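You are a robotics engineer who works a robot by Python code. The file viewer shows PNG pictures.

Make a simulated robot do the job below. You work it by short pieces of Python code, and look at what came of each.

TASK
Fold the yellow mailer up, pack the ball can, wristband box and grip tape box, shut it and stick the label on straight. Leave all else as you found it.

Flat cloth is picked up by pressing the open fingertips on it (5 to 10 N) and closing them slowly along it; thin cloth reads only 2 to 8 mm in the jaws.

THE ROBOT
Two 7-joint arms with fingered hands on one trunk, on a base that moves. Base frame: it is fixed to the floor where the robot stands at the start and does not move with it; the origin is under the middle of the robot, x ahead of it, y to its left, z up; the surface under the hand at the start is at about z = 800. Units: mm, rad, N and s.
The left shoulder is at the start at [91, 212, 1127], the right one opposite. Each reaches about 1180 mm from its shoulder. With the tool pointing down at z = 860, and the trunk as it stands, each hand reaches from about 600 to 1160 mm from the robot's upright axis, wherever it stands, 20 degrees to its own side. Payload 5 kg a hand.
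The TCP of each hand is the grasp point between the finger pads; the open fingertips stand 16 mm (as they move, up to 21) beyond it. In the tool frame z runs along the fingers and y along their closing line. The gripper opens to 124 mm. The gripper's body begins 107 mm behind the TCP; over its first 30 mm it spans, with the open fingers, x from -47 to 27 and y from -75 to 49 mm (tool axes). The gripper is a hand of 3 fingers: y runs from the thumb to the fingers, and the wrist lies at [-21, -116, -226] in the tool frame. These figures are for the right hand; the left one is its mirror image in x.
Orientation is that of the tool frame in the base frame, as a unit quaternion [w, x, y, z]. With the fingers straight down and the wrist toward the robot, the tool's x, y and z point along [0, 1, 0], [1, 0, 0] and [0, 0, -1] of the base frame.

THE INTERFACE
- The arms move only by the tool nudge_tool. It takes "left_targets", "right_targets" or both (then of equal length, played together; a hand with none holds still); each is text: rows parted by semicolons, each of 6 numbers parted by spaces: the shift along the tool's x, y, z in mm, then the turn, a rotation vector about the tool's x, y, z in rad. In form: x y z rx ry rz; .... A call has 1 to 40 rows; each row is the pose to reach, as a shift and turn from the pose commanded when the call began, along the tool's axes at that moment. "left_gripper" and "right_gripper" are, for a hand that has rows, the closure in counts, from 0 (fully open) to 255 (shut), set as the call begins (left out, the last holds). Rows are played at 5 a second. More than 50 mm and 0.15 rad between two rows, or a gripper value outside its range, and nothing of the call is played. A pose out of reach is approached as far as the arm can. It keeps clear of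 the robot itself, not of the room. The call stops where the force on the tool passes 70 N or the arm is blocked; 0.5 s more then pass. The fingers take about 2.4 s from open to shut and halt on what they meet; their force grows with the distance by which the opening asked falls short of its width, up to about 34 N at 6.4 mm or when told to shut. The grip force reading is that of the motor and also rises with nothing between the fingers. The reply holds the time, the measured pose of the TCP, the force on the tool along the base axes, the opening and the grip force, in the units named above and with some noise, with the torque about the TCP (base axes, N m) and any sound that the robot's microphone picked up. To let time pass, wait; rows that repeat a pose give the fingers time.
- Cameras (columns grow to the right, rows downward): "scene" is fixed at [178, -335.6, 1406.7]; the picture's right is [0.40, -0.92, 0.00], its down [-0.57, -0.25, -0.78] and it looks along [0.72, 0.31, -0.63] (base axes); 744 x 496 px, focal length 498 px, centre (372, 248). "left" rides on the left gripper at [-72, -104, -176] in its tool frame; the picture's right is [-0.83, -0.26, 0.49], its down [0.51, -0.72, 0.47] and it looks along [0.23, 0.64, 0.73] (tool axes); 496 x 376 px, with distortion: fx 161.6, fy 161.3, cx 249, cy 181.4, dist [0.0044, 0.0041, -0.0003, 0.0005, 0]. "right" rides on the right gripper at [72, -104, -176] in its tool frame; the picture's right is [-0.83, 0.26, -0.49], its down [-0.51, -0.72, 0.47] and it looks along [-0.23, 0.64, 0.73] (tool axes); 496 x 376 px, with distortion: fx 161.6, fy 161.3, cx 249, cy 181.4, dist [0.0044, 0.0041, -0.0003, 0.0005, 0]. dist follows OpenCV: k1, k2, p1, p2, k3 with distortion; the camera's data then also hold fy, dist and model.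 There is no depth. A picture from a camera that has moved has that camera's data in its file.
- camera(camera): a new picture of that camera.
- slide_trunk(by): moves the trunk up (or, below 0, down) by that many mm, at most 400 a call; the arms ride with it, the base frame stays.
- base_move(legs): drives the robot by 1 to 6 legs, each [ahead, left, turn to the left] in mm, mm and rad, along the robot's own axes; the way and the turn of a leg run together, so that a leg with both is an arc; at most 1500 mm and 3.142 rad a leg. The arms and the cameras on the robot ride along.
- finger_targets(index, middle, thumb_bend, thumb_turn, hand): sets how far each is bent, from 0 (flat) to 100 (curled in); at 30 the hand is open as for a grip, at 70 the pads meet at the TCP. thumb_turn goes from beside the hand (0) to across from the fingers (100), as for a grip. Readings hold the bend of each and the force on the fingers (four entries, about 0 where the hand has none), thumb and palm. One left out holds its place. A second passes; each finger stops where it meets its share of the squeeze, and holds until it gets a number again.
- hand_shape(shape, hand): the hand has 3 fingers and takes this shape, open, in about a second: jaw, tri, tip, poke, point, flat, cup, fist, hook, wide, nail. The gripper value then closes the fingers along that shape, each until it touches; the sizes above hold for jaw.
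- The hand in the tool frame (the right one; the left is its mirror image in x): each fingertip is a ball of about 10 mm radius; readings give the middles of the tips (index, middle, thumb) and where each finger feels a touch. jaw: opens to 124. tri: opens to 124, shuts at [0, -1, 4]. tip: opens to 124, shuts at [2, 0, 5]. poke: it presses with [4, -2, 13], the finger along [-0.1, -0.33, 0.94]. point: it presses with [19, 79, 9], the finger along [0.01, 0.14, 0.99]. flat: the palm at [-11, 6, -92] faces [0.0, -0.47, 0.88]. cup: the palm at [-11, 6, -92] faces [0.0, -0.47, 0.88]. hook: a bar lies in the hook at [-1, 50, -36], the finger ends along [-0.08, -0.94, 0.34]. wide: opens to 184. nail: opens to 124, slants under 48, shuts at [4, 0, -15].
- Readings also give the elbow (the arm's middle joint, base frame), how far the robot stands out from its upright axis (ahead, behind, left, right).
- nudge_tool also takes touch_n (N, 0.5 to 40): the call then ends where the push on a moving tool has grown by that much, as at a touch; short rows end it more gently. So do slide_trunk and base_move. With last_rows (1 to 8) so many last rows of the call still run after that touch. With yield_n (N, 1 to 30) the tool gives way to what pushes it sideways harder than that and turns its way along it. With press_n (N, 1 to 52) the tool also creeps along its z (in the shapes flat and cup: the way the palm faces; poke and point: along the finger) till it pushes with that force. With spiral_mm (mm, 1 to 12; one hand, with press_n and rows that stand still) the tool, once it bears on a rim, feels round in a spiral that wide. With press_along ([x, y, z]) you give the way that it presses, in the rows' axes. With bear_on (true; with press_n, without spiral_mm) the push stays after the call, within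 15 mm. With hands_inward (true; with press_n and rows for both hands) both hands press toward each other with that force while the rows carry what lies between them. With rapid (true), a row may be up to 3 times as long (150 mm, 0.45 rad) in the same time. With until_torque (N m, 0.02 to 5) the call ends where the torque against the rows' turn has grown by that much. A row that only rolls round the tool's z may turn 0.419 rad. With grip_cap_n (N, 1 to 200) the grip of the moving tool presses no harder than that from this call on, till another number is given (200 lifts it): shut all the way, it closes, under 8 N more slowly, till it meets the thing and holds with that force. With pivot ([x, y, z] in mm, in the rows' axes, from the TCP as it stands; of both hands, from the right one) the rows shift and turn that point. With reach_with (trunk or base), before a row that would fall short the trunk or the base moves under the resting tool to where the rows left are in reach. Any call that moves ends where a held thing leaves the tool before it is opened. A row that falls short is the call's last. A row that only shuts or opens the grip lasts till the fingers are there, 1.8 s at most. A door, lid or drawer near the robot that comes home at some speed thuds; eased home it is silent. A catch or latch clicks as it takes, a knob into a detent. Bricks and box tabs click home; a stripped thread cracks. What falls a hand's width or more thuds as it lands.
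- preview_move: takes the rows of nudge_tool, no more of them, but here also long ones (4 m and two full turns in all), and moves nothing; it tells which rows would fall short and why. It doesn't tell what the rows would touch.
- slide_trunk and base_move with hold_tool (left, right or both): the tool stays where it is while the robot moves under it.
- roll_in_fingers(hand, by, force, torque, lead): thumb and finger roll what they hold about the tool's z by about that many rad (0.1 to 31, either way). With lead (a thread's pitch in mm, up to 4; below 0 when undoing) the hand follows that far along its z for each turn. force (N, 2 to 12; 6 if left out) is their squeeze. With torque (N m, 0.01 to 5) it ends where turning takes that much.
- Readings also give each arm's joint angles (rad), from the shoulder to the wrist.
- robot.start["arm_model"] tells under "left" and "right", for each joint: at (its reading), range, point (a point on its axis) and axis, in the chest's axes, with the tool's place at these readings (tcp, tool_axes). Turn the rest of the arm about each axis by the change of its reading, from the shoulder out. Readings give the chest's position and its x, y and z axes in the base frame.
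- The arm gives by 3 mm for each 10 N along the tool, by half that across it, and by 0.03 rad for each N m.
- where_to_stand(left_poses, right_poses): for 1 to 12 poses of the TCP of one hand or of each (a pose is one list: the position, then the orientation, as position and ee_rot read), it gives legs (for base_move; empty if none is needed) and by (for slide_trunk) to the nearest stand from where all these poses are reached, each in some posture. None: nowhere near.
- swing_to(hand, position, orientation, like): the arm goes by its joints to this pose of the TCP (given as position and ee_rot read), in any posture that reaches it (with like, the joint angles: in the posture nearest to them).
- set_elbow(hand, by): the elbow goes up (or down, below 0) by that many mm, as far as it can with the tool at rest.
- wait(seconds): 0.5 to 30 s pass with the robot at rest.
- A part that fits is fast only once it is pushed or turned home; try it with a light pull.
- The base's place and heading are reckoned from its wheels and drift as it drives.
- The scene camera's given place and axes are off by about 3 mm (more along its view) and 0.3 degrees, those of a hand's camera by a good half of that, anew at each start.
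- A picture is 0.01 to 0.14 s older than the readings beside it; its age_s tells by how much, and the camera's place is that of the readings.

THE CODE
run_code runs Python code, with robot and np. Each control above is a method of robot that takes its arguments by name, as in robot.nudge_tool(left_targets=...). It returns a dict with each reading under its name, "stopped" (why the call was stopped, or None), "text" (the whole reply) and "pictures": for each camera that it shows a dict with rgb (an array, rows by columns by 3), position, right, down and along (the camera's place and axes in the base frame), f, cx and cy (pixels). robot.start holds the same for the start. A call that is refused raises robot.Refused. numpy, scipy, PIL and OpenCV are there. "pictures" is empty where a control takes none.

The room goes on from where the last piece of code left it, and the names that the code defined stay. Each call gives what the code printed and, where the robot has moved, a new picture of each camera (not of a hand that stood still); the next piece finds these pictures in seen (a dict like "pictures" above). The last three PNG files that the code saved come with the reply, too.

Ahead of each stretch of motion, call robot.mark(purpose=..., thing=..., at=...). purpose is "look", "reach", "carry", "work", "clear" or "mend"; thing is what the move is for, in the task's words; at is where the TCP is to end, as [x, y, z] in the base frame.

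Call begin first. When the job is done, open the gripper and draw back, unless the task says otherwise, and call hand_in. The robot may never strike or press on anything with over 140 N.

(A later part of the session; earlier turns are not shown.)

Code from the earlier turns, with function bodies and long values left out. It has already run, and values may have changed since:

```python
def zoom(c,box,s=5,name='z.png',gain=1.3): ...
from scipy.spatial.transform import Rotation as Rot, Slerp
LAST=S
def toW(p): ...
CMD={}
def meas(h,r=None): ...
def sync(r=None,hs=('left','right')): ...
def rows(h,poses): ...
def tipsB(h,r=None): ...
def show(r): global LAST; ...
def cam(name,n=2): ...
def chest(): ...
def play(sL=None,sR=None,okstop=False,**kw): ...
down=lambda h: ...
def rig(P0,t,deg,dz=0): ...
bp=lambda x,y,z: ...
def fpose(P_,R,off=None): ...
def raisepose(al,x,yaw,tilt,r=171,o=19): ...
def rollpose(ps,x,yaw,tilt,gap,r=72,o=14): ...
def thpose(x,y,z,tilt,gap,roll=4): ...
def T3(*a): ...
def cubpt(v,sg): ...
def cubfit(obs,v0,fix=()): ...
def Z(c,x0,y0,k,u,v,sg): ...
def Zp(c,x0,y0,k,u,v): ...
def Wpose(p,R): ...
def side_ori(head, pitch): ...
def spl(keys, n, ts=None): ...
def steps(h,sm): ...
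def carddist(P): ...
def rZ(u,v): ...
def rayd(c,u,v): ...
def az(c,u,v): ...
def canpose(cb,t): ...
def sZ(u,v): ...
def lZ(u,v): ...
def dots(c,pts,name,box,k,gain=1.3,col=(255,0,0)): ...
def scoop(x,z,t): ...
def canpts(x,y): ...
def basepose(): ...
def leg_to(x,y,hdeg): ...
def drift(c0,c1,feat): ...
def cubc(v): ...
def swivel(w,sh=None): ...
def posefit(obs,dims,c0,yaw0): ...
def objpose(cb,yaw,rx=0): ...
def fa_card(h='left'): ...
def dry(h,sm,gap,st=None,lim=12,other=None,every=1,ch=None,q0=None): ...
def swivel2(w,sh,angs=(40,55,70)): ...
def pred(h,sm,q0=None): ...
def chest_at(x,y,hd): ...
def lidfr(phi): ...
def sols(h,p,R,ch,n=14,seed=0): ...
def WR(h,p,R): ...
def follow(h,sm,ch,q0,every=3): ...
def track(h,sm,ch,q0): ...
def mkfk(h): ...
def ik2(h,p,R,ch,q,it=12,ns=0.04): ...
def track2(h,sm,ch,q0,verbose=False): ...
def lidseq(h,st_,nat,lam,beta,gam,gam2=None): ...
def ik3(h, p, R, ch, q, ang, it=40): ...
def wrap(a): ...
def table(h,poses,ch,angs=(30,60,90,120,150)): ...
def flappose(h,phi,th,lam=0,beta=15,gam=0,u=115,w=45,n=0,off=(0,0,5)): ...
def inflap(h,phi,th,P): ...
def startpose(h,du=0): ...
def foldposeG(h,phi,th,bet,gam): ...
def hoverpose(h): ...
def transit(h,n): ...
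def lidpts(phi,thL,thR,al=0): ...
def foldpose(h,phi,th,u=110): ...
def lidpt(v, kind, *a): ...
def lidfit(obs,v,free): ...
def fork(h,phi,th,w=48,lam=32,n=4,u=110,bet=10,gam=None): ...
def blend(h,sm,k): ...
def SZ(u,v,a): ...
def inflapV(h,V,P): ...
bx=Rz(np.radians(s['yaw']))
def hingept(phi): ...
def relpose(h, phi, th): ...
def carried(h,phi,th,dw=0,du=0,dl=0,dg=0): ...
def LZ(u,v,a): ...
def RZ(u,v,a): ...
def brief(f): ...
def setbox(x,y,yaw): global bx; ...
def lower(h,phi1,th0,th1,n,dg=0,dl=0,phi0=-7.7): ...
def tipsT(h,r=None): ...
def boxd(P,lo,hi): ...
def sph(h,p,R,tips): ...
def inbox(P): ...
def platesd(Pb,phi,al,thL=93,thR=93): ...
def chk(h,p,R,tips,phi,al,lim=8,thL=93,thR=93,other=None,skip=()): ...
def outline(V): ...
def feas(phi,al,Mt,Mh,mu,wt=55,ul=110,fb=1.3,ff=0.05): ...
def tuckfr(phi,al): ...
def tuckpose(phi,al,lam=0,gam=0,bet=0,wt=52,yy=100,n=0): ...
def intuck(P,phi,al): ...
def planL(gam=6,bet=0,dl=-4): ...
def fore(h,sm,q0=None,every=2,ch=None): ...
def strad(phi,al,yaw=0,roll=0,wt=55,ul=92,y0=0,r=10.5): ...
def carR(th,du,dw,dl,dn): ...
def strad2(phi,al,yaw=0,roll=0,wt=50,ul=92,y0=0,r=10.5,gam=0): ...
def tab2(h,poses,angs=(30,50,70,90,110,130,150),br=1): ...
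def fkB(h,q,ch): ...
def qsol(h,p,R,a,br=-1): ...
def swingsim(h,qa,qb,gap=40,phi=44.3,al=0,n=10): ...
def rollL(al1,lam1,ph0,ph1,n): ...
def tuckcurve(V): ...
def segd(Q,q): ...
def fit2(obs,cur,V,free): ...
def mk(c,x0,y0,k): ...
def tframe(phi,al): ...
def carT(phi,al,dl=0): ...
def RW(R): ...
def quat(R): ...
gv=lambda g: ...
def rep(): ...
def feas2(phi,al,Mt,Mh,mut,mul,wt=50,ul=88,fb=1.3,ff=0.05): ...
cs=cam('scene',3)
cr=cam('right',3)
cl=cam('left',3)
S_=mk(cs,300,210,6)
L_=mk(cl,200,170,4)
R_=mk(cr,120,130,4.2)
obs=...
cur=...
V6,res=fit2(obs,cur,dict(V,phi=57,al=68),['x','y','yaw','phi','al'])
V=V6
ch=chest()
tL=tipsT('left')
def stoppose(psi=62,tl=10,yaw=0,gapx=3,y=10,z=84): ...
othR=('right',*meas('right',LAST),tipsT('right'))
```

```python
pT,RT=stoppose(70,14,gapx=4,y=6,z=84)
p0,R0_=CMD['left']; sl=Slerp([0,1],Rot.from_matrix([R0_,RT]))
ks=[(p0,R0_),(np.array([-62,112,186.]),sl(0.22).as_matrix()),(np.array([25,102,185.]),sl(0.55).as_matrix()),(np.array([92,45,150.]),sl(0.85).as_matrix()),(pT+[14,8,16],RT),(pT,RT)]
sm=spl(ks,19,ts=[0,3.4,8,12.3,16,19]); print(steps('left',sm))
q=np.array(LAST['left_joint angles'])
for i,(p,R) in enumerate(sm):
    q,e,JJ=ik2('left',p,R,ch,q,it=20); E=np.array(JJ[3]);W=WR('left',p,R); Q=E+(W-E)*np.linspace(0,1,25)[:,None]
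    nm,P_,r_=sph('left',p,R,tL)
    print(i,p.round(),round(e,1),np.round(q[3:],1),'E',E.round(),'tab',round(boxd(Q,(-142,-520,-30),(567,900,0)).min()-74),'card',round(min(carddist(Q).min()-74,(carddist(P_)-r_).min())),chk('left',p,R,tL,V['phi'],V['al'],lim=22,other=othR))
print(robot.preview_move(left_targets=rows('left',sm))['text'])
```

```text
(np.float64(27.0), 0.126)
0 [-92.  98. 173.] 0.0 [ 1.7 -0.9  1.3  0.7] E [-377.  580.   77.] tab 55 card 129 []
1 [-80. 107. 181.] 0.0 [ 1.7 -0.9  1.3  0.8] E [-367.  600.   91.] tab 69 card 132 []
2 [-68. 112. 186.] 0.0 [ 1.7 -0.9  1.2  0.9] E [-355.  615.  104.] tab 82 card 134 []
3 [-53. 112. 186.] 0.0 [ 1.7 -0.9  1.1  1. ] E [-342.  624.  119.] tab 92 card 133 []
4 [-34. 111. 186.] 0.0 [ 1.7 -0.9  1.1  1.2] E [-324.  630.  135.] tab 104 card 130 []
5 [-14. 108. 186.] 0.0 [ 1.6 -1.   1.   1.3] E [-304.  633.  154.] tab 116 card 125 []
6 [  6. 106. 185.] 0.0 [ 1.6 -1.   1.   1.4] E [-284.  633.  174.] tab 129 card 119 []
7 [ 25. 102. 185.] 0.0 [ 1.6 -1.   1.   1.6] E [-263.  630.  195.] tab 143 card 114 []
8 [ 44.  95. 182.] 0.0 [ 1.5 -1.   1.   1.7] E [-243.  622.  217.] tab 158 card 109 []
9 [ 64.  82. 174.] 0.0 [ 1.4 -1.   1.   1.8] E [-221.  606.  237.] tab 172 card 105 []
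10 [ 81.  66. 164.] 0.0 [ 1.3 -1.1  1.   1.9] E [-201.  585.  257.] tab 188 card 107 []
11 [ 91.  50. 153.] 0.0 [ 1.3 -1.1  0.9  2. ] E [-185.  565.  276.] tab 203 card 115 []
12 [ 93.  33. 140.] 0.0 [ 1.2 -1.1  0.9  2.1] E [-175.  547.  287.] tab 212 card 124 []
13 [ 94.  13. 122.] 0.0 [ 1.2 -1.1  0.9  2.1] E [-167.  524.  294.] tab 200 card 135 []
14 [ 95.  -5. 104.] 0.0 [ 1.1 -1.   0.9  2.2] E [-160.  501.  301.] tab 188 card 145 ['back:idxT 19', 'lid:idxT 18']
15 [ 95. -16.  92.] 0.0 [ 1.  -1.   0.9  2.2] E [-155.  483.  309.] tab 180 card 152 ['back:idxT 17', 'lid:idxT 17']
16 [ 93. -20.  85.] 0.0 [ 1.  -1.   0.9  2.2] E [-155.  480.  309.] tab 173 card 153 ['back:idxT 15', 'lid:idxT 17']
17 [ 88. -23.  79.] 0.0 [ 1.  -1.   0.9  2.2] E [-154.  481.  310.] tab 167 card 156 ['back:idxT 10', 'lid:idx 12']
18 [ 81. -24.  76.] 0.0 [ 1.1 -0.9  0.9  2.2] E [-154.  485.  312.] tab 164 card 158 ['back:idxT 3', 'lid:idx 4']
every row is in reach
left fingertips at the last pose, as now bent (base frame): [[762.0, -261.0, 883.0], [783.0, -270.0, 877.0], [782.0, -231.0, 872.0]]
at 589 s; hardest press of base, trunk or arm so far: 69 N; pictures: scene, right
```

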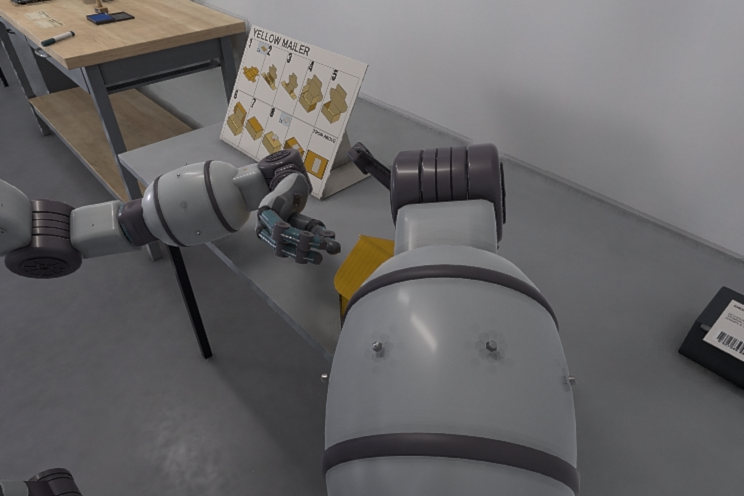

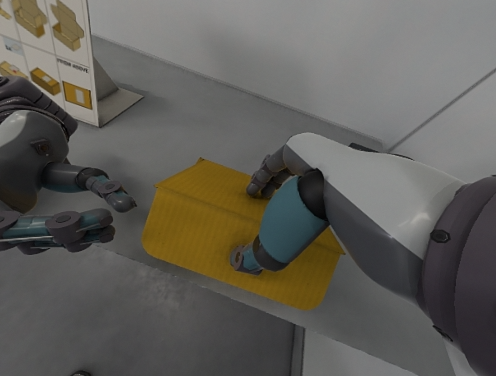

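```python
robot.mark(purpose='reach',thing='back wall of the yellow mailer (to steady it)',at=toW(pT).tolist())
r=play(sm,None); rep(); print(inbox(tipsB('left')).round(), r['left_joint angles'])
cr=cam('right',3);cl=cam('left',3)
dots(cr,outline(V),'c.png',(120,100,380,320),4.2,gain=2.0)
dots(cl,outline(V),'b.png',(150,100,496,376),3.2,gain=2.0)
```

```text
t=590.3 stop=stopped in row 4 (right hand): the held thing left the tool; the commanded pose is now the measured one
 left: B[-78.2 107.6 181.3] F[-0.1 -0.3  0.6] gap 22.3 g 0.2 elb[-377.  590.   83.] ff[0.0, 0.1, 0.0, 0.0, 0.1, 0.0] tips[[-107, 96, 190], [-94, 94, 210], [-73, 108, 179]]
 right: B[-56.4 -62.4 173.3] F[-2.7 -0.   1.4] gap 79.0 g 1.2 elb[-502. -412.  288.] ff[0.0, 0.1, 0.1, 0.1, 2.0, 0.1] tips[[-14, -52, 168], [-2, -74, 161], [-108, -62, 174]]
   right_touch [None, None, [-2.1, -46.0, 9.9]]
   stopped in row 4 (right hand) the held thing left the tool; the commanded pose is now the measured one
  off by left [-159.4  131.2  105.3]
Traceback (most recent call last):
  File "code420", line 3, in <module>
    r=play(sm,None); rep(); print(inbox(tipsB('left')).round(), r['left_joint angles'])
  File "code98", line 19, in play
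    if r['stopped'] and not okstop and 'touch_n' not in kw: raise Halt(str(r['stopped']))
                                                            ^^^^^^^^^^^^^^^^^^^^^^^^^^^^^
Halt: stopped in row 4 (right hand): the held thing left the tool; the commanded pose is now the measured one
at 590 s; hardest press of base, trunk or arm so far: 69 N; pictures: scene, left
```

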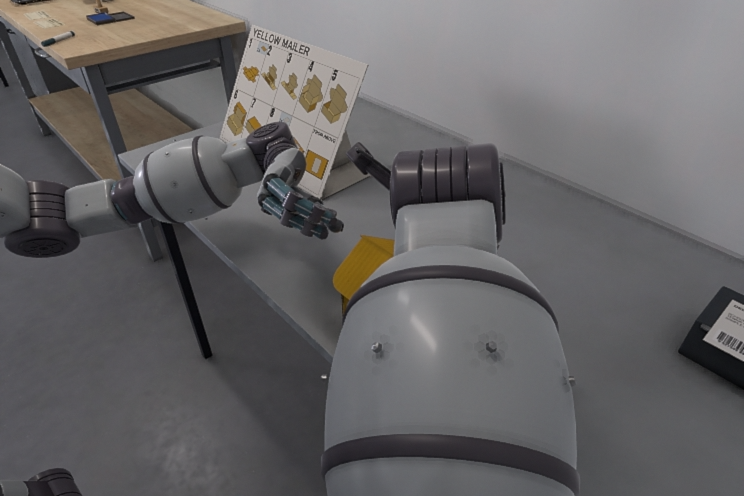

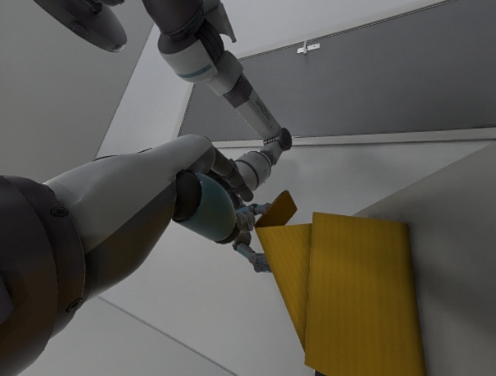

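```python
r=robot.finger_targets(index=42,middle=36,hand='right'); show(r); rep()
sync(LAST)
sm2=blend('left',sm[2:],4); print(steps('left',sm2))
r=play(sm2,None); rep(); print(inbox(tipsB('left')).round(), r['left_joint angles'])
cr=cam('right',3);cl=cam('left',3)
dots(cr,outline(V),'c.png',(120,100,380,320),4.2,gain=2.0)
dots(cl,outline(V),'b.png',(150,100,496,376),3.2,gain=2.0)
```

```text
t=592.7 stop=None
 left: B[-78.  107.3 180.4] F[ 0.3 -0.9 -0.8] gap 22.3 g 0.0 elb[-373.  587.   80.] ff[0.0, 0.0, 0.0, 0.0, 0.0, 0.1] tips[[-107, 96, 189], [-94, 94, 209], [-73, 108, 178]]
 right: B[-57.  -63.  172.2] F[-1.3  0.3  0.6] gap 90.6 g 0.8 elb[-502. -412.  288.] ff[0.0, 0.1, 0.1, 0.1, 1.8, 0.0] tips[[-4, -53, 166], [3, -75, 158], [-109, -64, 174]]
   left_mean force [-0.15, -0.18, -0.03]
   right_mean force [-0.96, 0.24, 1.73]
   right_touch [None, None, [-2.2, -47.3, 10.8]]
R thumb in tuck [[41, -1, -9]] fingers on lid [[91.0, 8.0, -18.0], [80.0, -14.0, -15.0]] [[7.8, 53.0, 5.1], [-15.8, 60.8, 5.6], [-0.4, -52.4, 2.1]] [-0.03, 0.05, 0.03]
(np.float64(27.0), 0.146)
t=596.6 stop=None
 left: B[ 81.3 -23.9  76. ] F[1.2 0.2 0.1] gap 22.4 g 0.8 elb[-182.  464.  245.] ff[1.3, 0.0, 0.1, 0.0, 0.0, 0.0] tips[[76, -55, 84], [98, -55, 78], [82, -19, 73]]
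 right: B[-56.4 -61.9 172.2] F[-1.4 -0.3  2.4] gap 91.3 g 1.5 elb[-502. -411.  291.] ff[0.0, 0.0, 0.0, 0.0, 2.2, 0.0] tips[[-4, -52, 166], [4, -74, 158], [-110, -62, 172]]
   left_touch [[-15.6, 30.8, 7.2], None, None]
   right_touch [None, None, [-2.3, -48.9, 11.4]]
R thumb in tuck [[42, 1, -8]] fingers on lid [[90.0, 9.0, -18.0], [80.0, -13.0, -15.0]] [[7.8, 53.0, 5.1], [-15.8, 60.8, 5.6], [-0.3, -53.3, 3.9]] [0.08, 0.15, -0.06]
[[ 96.   6.  84.]
 [119.   5.  78.]
 [103.  41.  73.]] [1.454, 0.117, -1.133, 1.07, -1.328, 1.03, 2.288]
at 597 s; hardest press of base, trunk or arm so far: 69 N; pictures: scene, right, left, c.png, b.png
```

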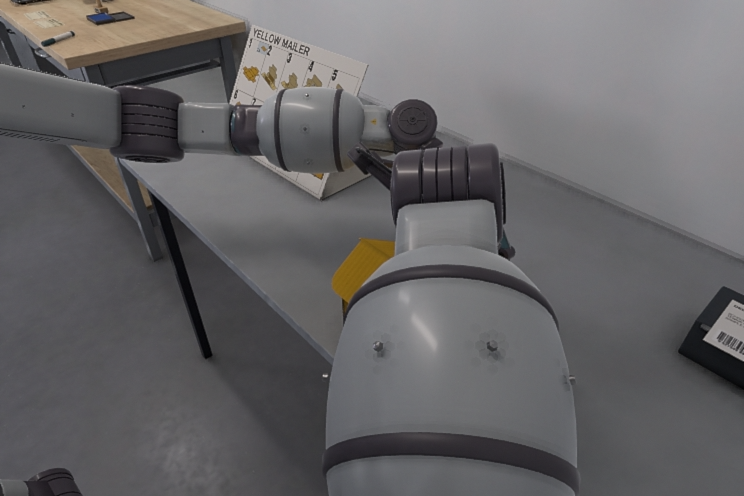

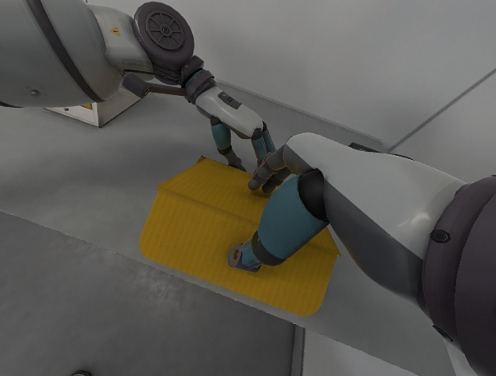

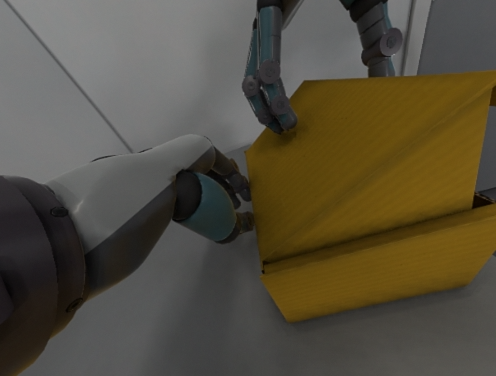

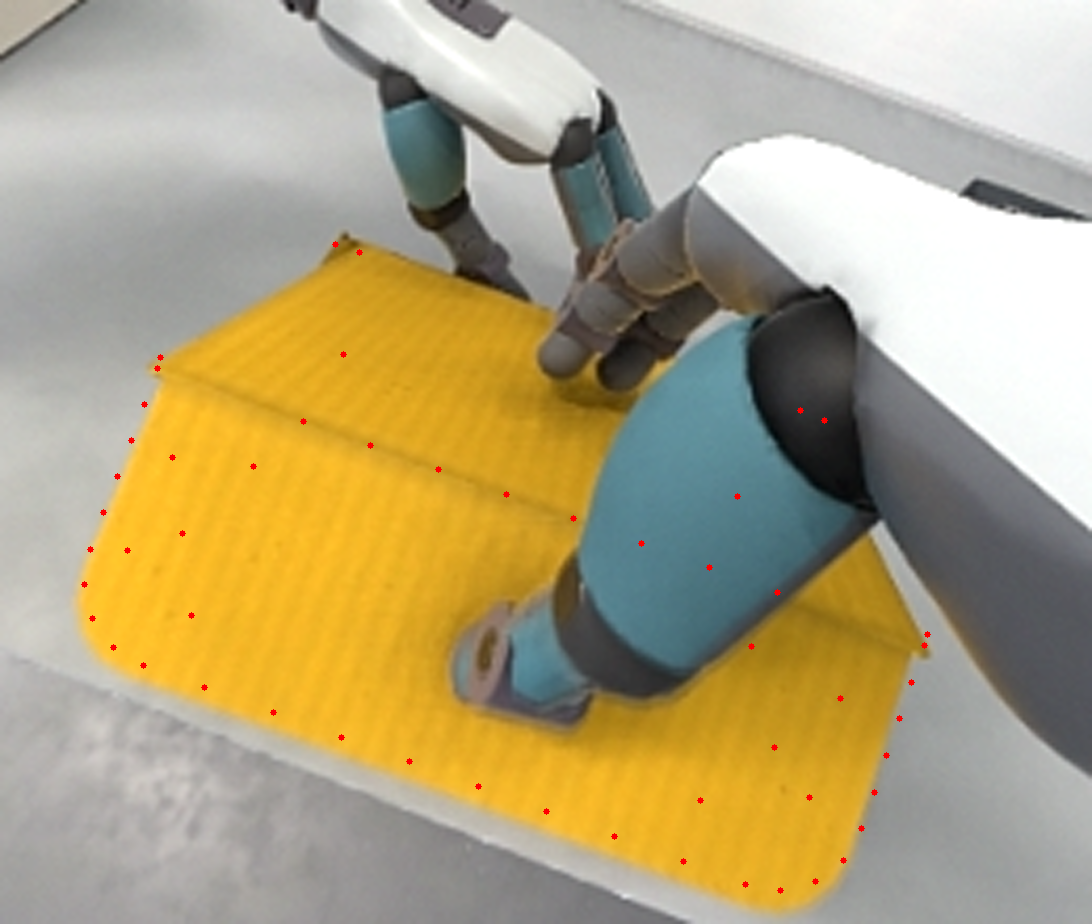

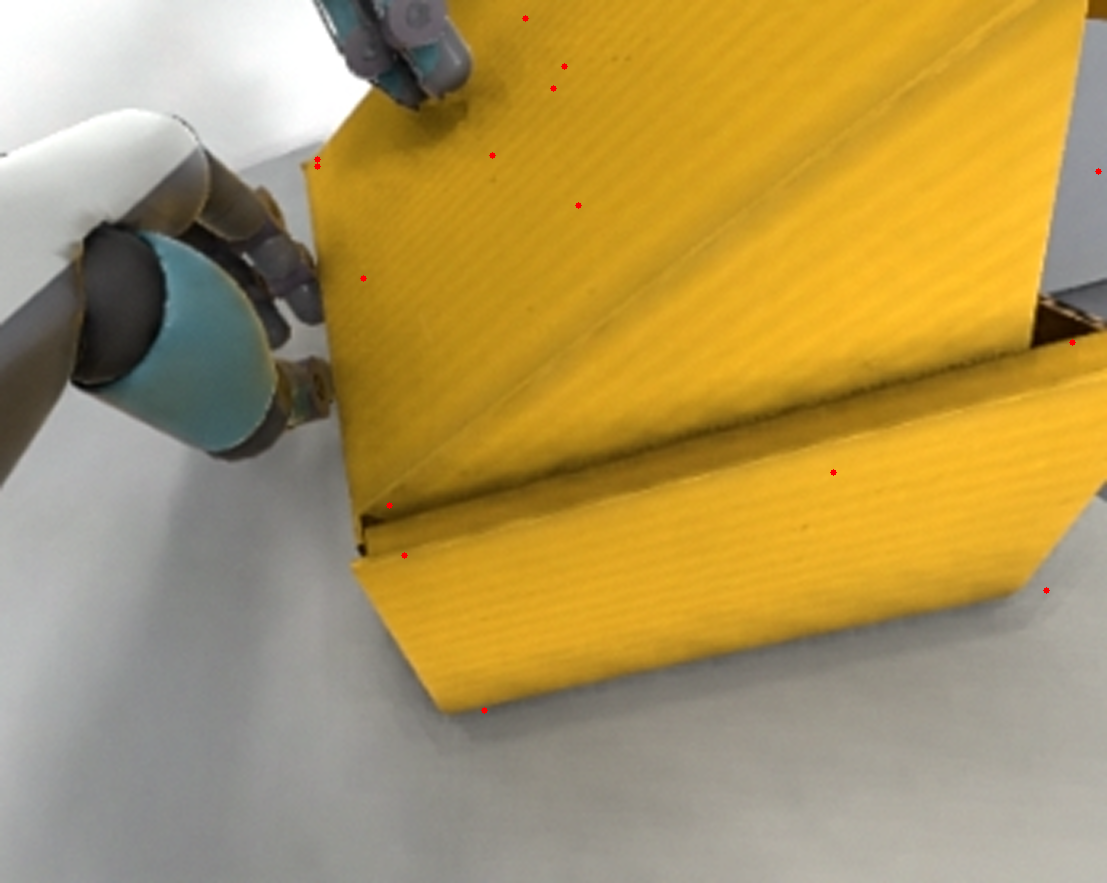

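```python
R_=mk(cr,120,100,4.2);L_=mk(cl,150,100,3.2)
obs=[R_(345,233,'box',81,129,101),R_(149,366,'lid',159,120),R_(932,654,'lid',159,-120),R_(163,376,'tuck',0,113),R_(910,655,'tuck',0,-113),
 L_(350,565,'box',81,129,101),L_(445,714,'box',81,129,0),L_(1020,592,'box',-81,129,0),L_(302,164,'box',81,-129,101)]
cur=[R_(79,605),R_(115,668),R_(400,778),R_(770,913),R_(840,875),R_(880,745)]
V7,res=fit2(obs,cur,dict(V,phi=59,al=64),['x','y','yaw','phi','al'])
print(V7,res)
V8,res=fit2(obs[:5],cur,dict(V7,x=-15),['y','yaw','phi','al'])
print(V8,res)
for VV in (V7,V8):
    V=VV; setbox(V['x'],V['y'],V['yaw']); rep(); print(inbox(tipsB('left'))[0].round(1))
```

```text
{'x': -12.8, 'y': -61.6, 'yaw': 0.3, 'phi': 60.0, 'thL': 89, 'thR': 89, 'al': 55.2, 'hx': 0} [0.1, 0.1, 0.2, 0.2, -1.5, 0.2, 2.2, -0.2, -1.7, -2.1, 5.1, -1.1, 3.5, -0.1, -2.7, 2.4, 1.9, -0.5, 0.4, 0.0, 0.3, 0.3, 0.3, 0.2]
{'x': -15, 'y': -61.8, 'yaw': 0.2, 'phi': 59.3, 'thL': 89, 'thR': 89, 'al': 58.0, 'hx': 0} [-0.1, 0.7, -0.6, 0.2, -0.4, 1.2, 1.5, -0.2, -0.7, -1.1, 0.2, 0.2, 0.3, 0.2, 0.3, 0.5]
R thumb in tuck [[41, 0, -10]] fingers on lid [[96.0, 9.0, -20.0], [85.0, -13.0, -17.0]] [[7.8, 53.0, 5.1], [-15.8, 60.8, 5.6], [-0.3, -53.3, 3.9]] [0.08, 0.15, -0.06]
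[88.4  6.6 83.9]
R thumb in tuck [[40, 0, -9]] fingers on lid [[94.0, 10.0, -20.0], [83.0, -13.0, -17.0]] [[7.8, 53.0, 5.1], [-15.8, 60.8, 5.6], [-0.3, -53.3, 3.9]] [0.08, 0.15, -0.06]
[90.6  7.  83.9]
at 597 s; hardest press of base, trunk or arm so far: 69 N; pictures: none, as the robot has not moved
```

```python
sync(LAST)
tR=np.array(LAST['right_fingertips'],float); pR0,RR0=CMD['right']
def thumbat(phi,al,wt,rho,give=(0,0),y=0.5,r=9.2,R00=None):
    A,ew,ni=tuckfr(phi,al); T=A+ew*wt-ni*r+[give[0],y,give[1]]
    R=Rot.from_rotvec(-bx[:,1]*np.radians(rho)).as_matrix()@(RR0 if R00 is None else R00)
    return bp(*T)-R@tR[2],R
print(pR0.round(1),thumbat(59.3,58,40,0)[0].round(1))
sm=[thumbat(59.3-4.3*t,58+32*t,40-4*t,5*t,give=(6*t,-2*t)) for t in np.arange(1,8)/7]
othL=('left',*meas('left',LAST),tipsT('left'))
e=thumbat(54,108,34,10,give=(11,-3))
for p,R in (sm[3],sm[-1],e): print(p.round(1),chk('right',p,R,tR,55,90,lim=30,other=othL,skip=('tuck',)))
robot.mark(purpose='work',thing='tuck flap of the yellow mailer',at=toW(e[0]).tolist())
r=play(None,sm); rep(); print(inbox(tipsB('left'))[0].round(1),inbox(tipsB('right'))[2].round(1))
cr=cam('right',3);cl=cam('left',3);cs=cam('scene',3)
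Vp=dict(V,phi=55,al=90,x=V['x']+3)
dots(cr,outline(Vp),'c.png',(120,100,380,320),4.2,gain=2.0)
dots(cl,outline(Vp),'b.png',(200,30,496,340),3.2,gain=2.0)
```

```text
[-56.4 -61.9 172.2] [-56.  -61.7 172.2]
[-43.1 -61.7 170.6] ['lid:midT 7']
[-32.2 -61.6 170.8] ['lid:th 15']
[-17.3 -61.6 171.4] ['lid:th 2', 'hand:idx 27']
t=598.8 stop=None
 left: B[ 81.8 -23.6  78.6] F[ 5.8 -0.7  2.5] gap 20.2 g 2.8 elb[-181.  465.  244.] ff[6.6, 0.0, 0.0, 0.0, 0.1, 0.0] tips[[78, -53, 84], [99, -54, 81], [82, -19, 76]]
 right: B[-33.5 -62.9 171.4] F[-4.7 -0.9  4.3] gap 92.8 g 2.6 elb[-500. -407.  281.] ff[0.0, 0.0, 0.0, 0.0, 5.5, 0.0] tips[[19, -53, 170], [28, -75, 162], [-88, -62, 168]]
   left_touch [[-13.4, 29.1, 8.0], None, None]
   right_touch [None, None, [-0.3, -48.4, 7.1]]
R thumb in tuck [[23, 0, 4]] fingers on lid [[76.0, 9.0, -35.0], [65.0, -13.0, -32.0]] [[7.8, 53.0, 5.1], [-15.8, 60.8, 5.6], [0.7, -54.5, 2.9]] [0.06, 0.18, 0.02]
[93.   8.1 84.4] [-73.   -0.2 168.1]
at 599 s; hardest press of base, trunk or arm so far: 69 N; pictures: scene, right, c.png, b.png
```

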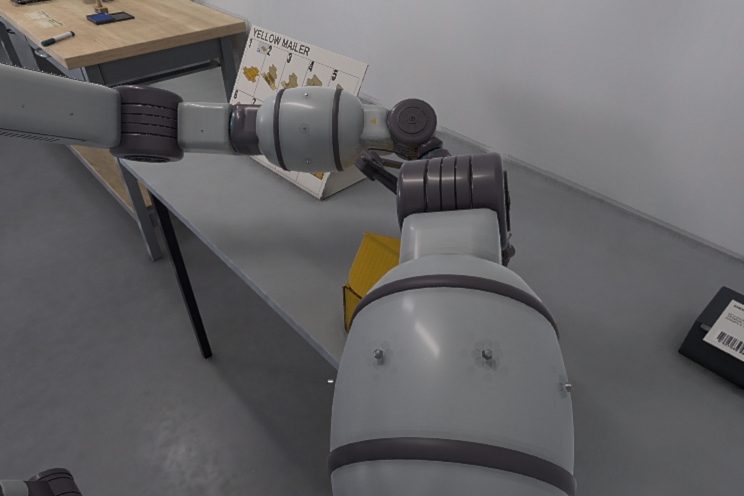

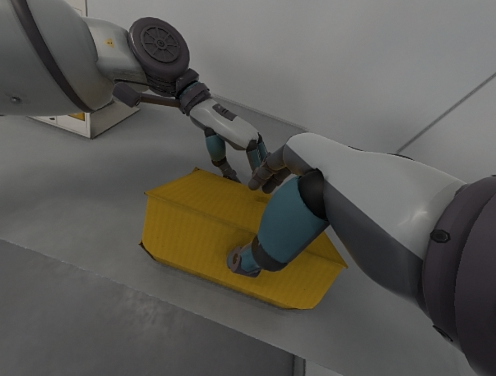

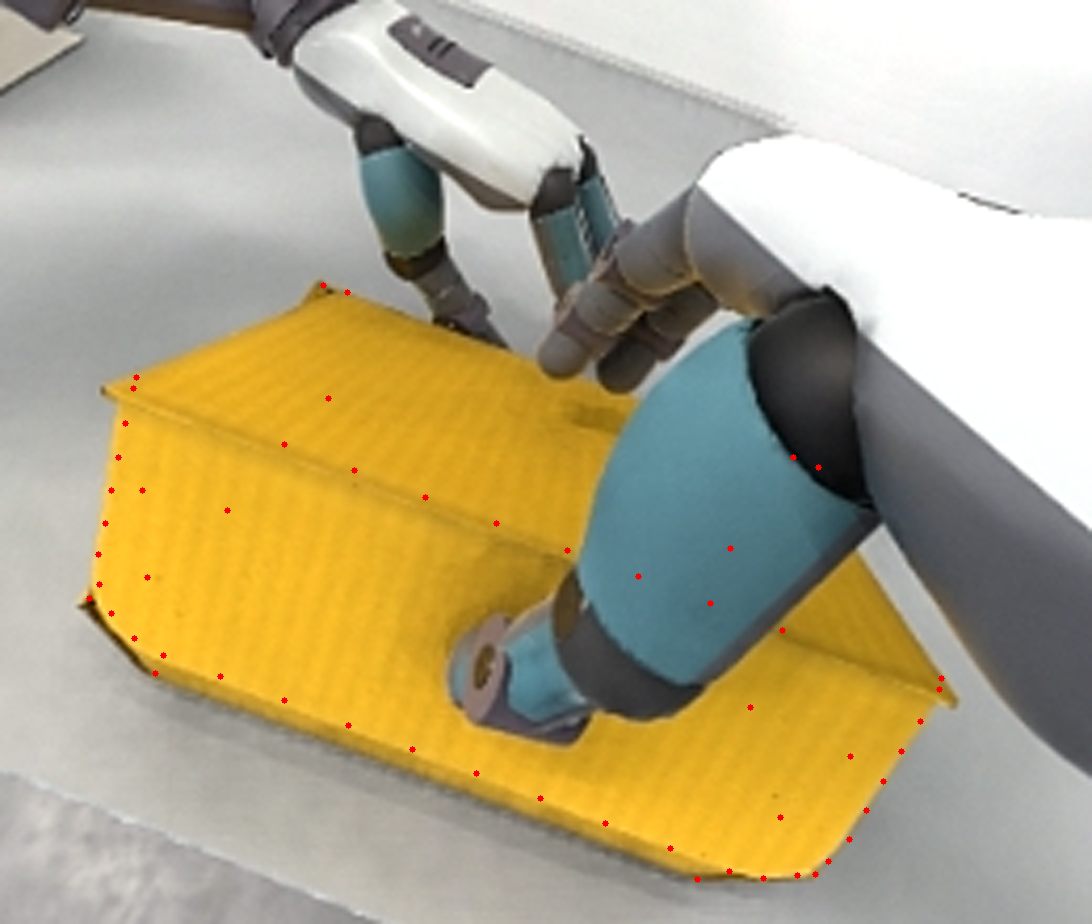

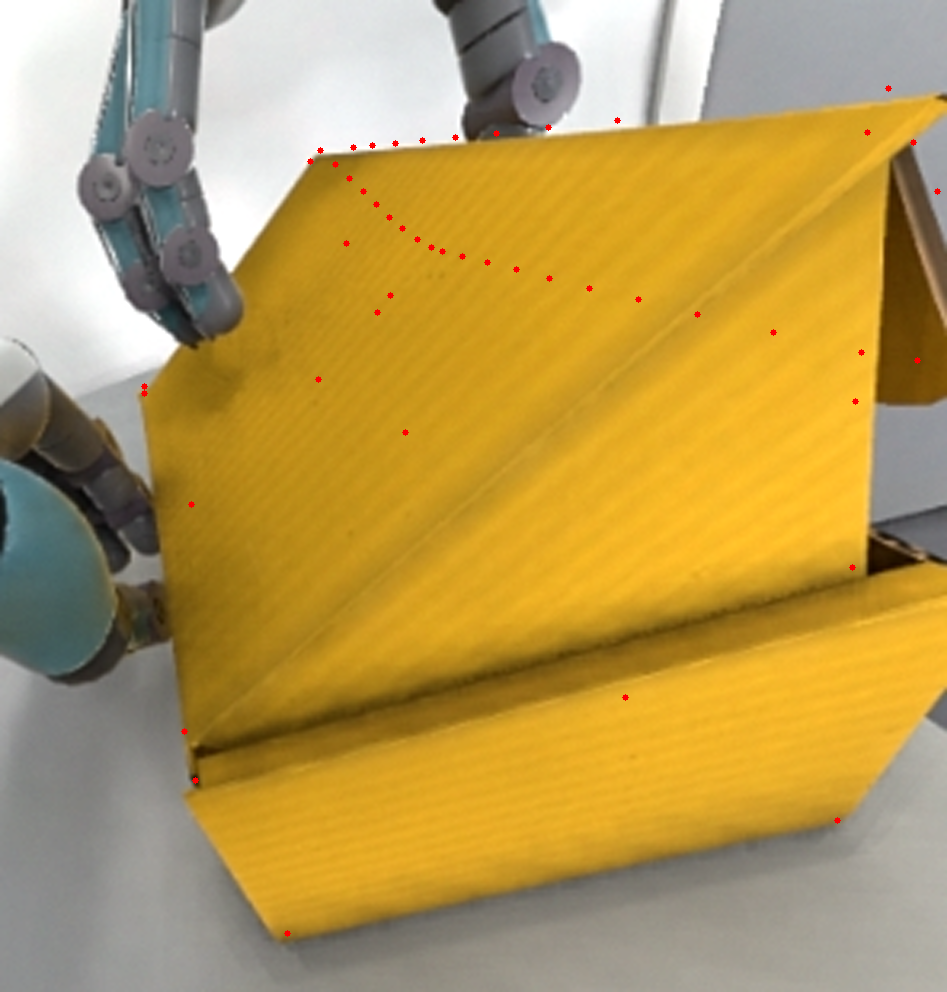

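```python
R_=mk(cr,120,100,4.2);L_=mk(cl,200,30,3.2)
obs=[R_(322,282,'box',81,129,101),R_(101,388,'lid',159,121),R_(958,706,'lid',159,-121),R_(118,403,'tuck',0,113),R_(934,708,'tuck',0,-113),R_(78,605,'box',-81,129,101),R_(150,674,'box',-81,129,0),R_(697,880,'box',-81,-129,0),
 L_(184,795,'box',81,129,101),L_(280,940,'box',81,129,0),L_(840,823,'box',-81,129,0),L_(138,394,'box',81,-129,101),L_(314,157,'lid',159,-121)]
cur=[R_(95,590),R_(125,638),R_(400,748),R_(790,880),R_(830,862),R_(885,785),L_(900,404),L_(938,402)]
V9,res=fit2(obs,cur,dict(V,phi=56,al=88),['x','y','yaw','phi','al'])
print(V9,res)
V=V9; setbox(V['x'],V['y'],V['yaw']); rep(); print(inbox(tipsB('left'))[0].round(1),inbox(tipsB('right'))[2].round(1))
print('tip',(lidpt(dict(V,x=0,y=0,yaw=0),'tuck',78,0)).round(1))
```

```text
{'x': -11.4, 'y': -60.6, 'yaw': 0.1, 'phi': 57.2, 'thL': 89, 'thR': 89, 'al': 90.5, 'hx': 0} [0.0, 0.4, -0.4, 1.6, -1.3, 2.3, 2.1, 0.5, -2.6, -0.8, 2.3, -2.5, 0.8, -0.9, -0.6, -0.6, 2.5, -2.9, 1.9, -0.7, -0.1, 1.0, 2.0, -2.2, 3.1, 0.7, 1.4, 1.0, 0.1, 1.7, 2.5, 2.9, 3.6, 2.3]
R thumb in tuck [[29, -2, -11]] fingers on lid [[80.0, 8.0, -30.0], [69.0, -15.0, -28.0]] [[7.8, 53.0, 5.1], [-15.8, 60.8, 5.6], [0.7, -54.5, 2.9]] [0.06, 0.18, 0.02]
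[89.4  7.1 84.4] [-76.6  -1.5 168.1]
tip [-93.3   0.  121.2]
at 599 s; hardest press of base, trunk or arm so far: 69 N; pictures: none, as the robot has not moved
```

```python
tR=np.array(LAST['right_fingertips'],float)
pc,Rc=CMD['right']; Tc=pc+Rc@tR[2]
def tpt(phi,al,wt,r=9.2):
    A,ew,ni=tuckfr(phi,al); return A+ew*wt-ni*r
def thumbrel(d,rho):
    R=Rot.from_rotvec(-bx[:,1]*np.radians(rho)).as_matrix()@Rc
    return Tc+bx@d-R@tR[2],R
T0=tpt(57.2,90.5,30)
sm=[thumbrel(tpt(57.2-1.7*t,90.5+18.5*t,30-1.5*t)-T0+np.array([2.5,0,-0.5])*t,10*t) for t in np.arange(1,6)/5]
print((tpt(55.5,109,28.5)-T0).round(1),chk('right',*sm[-1],tR,55.5,109,lim=30,other=othL))
r=play(None,sm); rep(); print(inbox(tipsB('left'))[0].round(1),inbox(tipsB('right'))[2].round(1))
cr=cam('right',3);cl=cam('left',3);cs=cam('scene',3)
Vp=dict(V,phi=55.5,al=109,x=V['x']+1)
zoom(cr,(120,130,380,330),s=4.2,name='c.png',gain=2.0)
dots(cl,outline(Vp),'b.png',(200,30,496,340),3.2,gain=2.0)
dots(cs,outline(Vp),'a.png',(320,210,440,350),6,gain=1.7)
```

```text
[ 9.9  0.  -0.6] ['lid:th 12', 'tuck:thT -5']
t=600.3 stop=None
 left: B[ 83.3 -22.7  75.5] F[ 8.6  0.9 -2.5] gap 20.4 g 3.7 elb[-185.  466.  246.] ff[7.3, 0.1, 0.1, 0.1, 0.0, 0.0] tips[[76, -52, 83], [101, -53, 78], [84, -18, 72]]
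 right: B[-21.6 -62.4 179.1] F[-7.2 -0.8  3.4] gap 91.6 g 4.0 elb[-525. -413.  277.] ff[0.0, 0.0, 0.0, 0.0, 7.1, 0.0] tips[[31, -53, 186], [40, -75, 180], [-73, -62, 166]]
   left_touch [[-15.7, 29.3, 12.0], None, None]
   right_touch [None, None, [-0.2, -46.6, 5.9]]
R thumb in tuck [[24, -2, 3]] fingers on lid [[80.0, 8.0, -50.0], [68.0, -14.0, -50.0]] [[7.8, 53.0, 5.1], [-15.8, 60.8, 5.6], [-0.3, -53.5, 3.8]] [0.08, 0.19, 0.06]
[87.3  8.1 82.5] [-62.1  -1.7 165.6]
at 601 s; hardest press of base, trunk or arm so far: 69 N; pictures: scene, right, left, c.png, b.png, a.png
```

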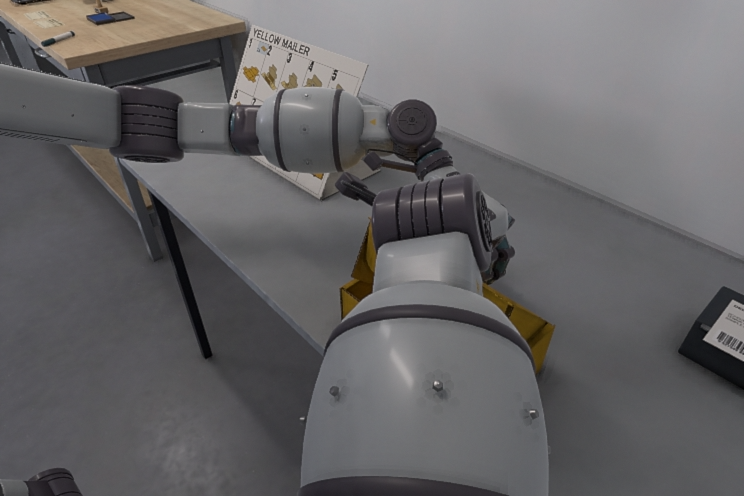

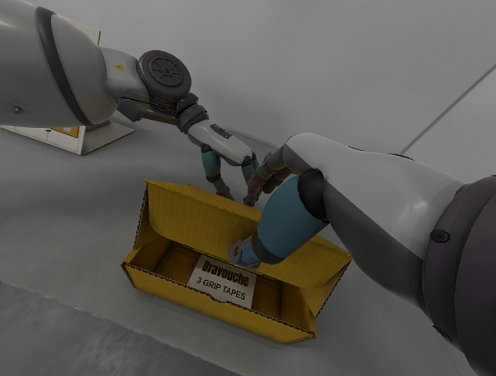

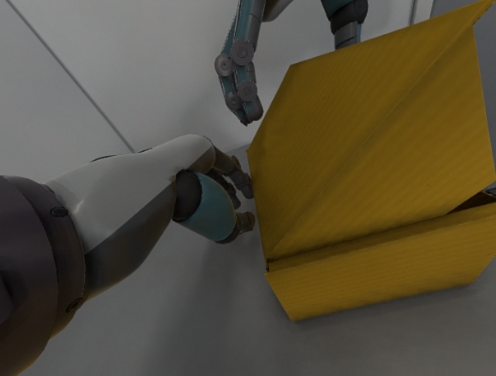

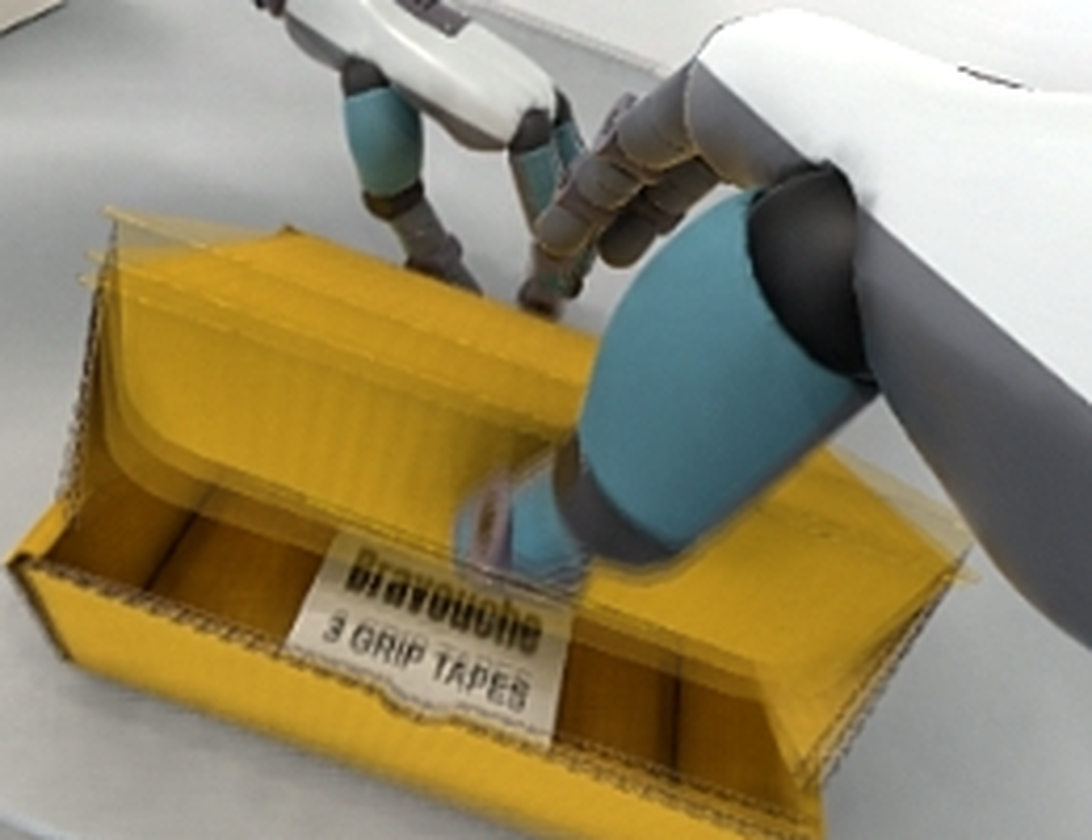

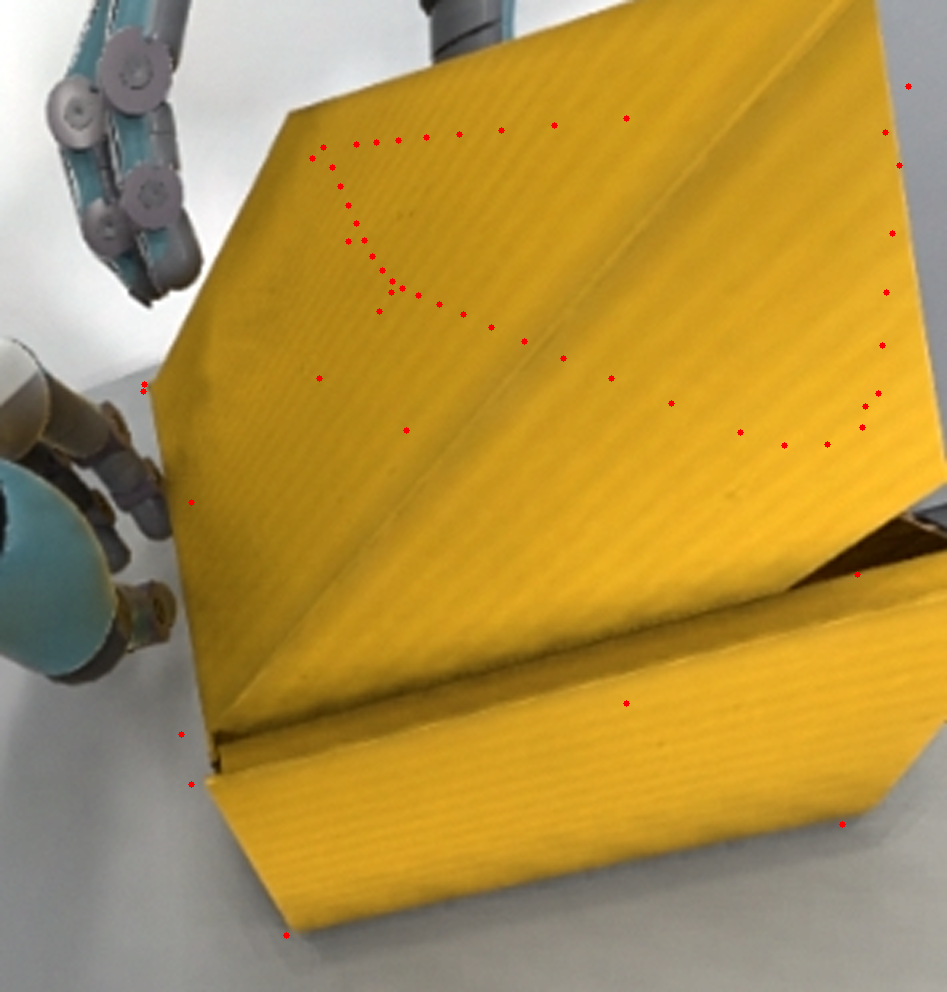

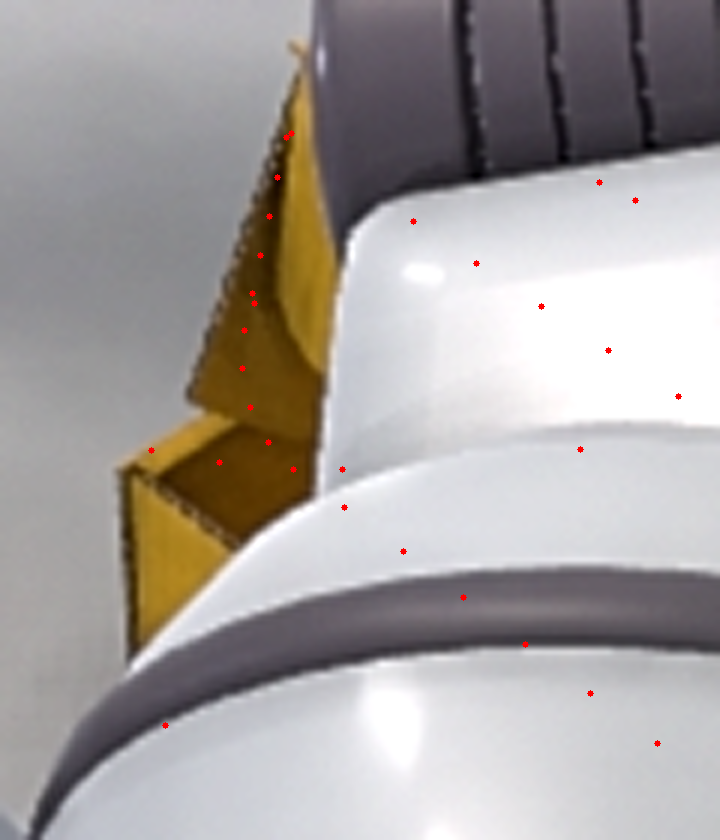

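```python
cr=cam('right',1);cl=cam('left',1);cs=cam('scene',1)
zoom(cr,(100,130,380,360),s=4,name='c.png',gain=2.0)
zoom(cl,(200,0,496,340),s=3,name='b.png',gain=2.0)
zoom(cs,(320,180,580,400),s=4,name='a.png',gain=1.7)
rr=robot.camera(camera='right'); print({k:rr[k] for k in rr if k not in('pictures','text')})
```

```text
{'stopped': None, 'taken': ''}
at 601 s; hardest press of base, trunk or arm so far: 69 N; pictures: c.png, b.png, a.png
```

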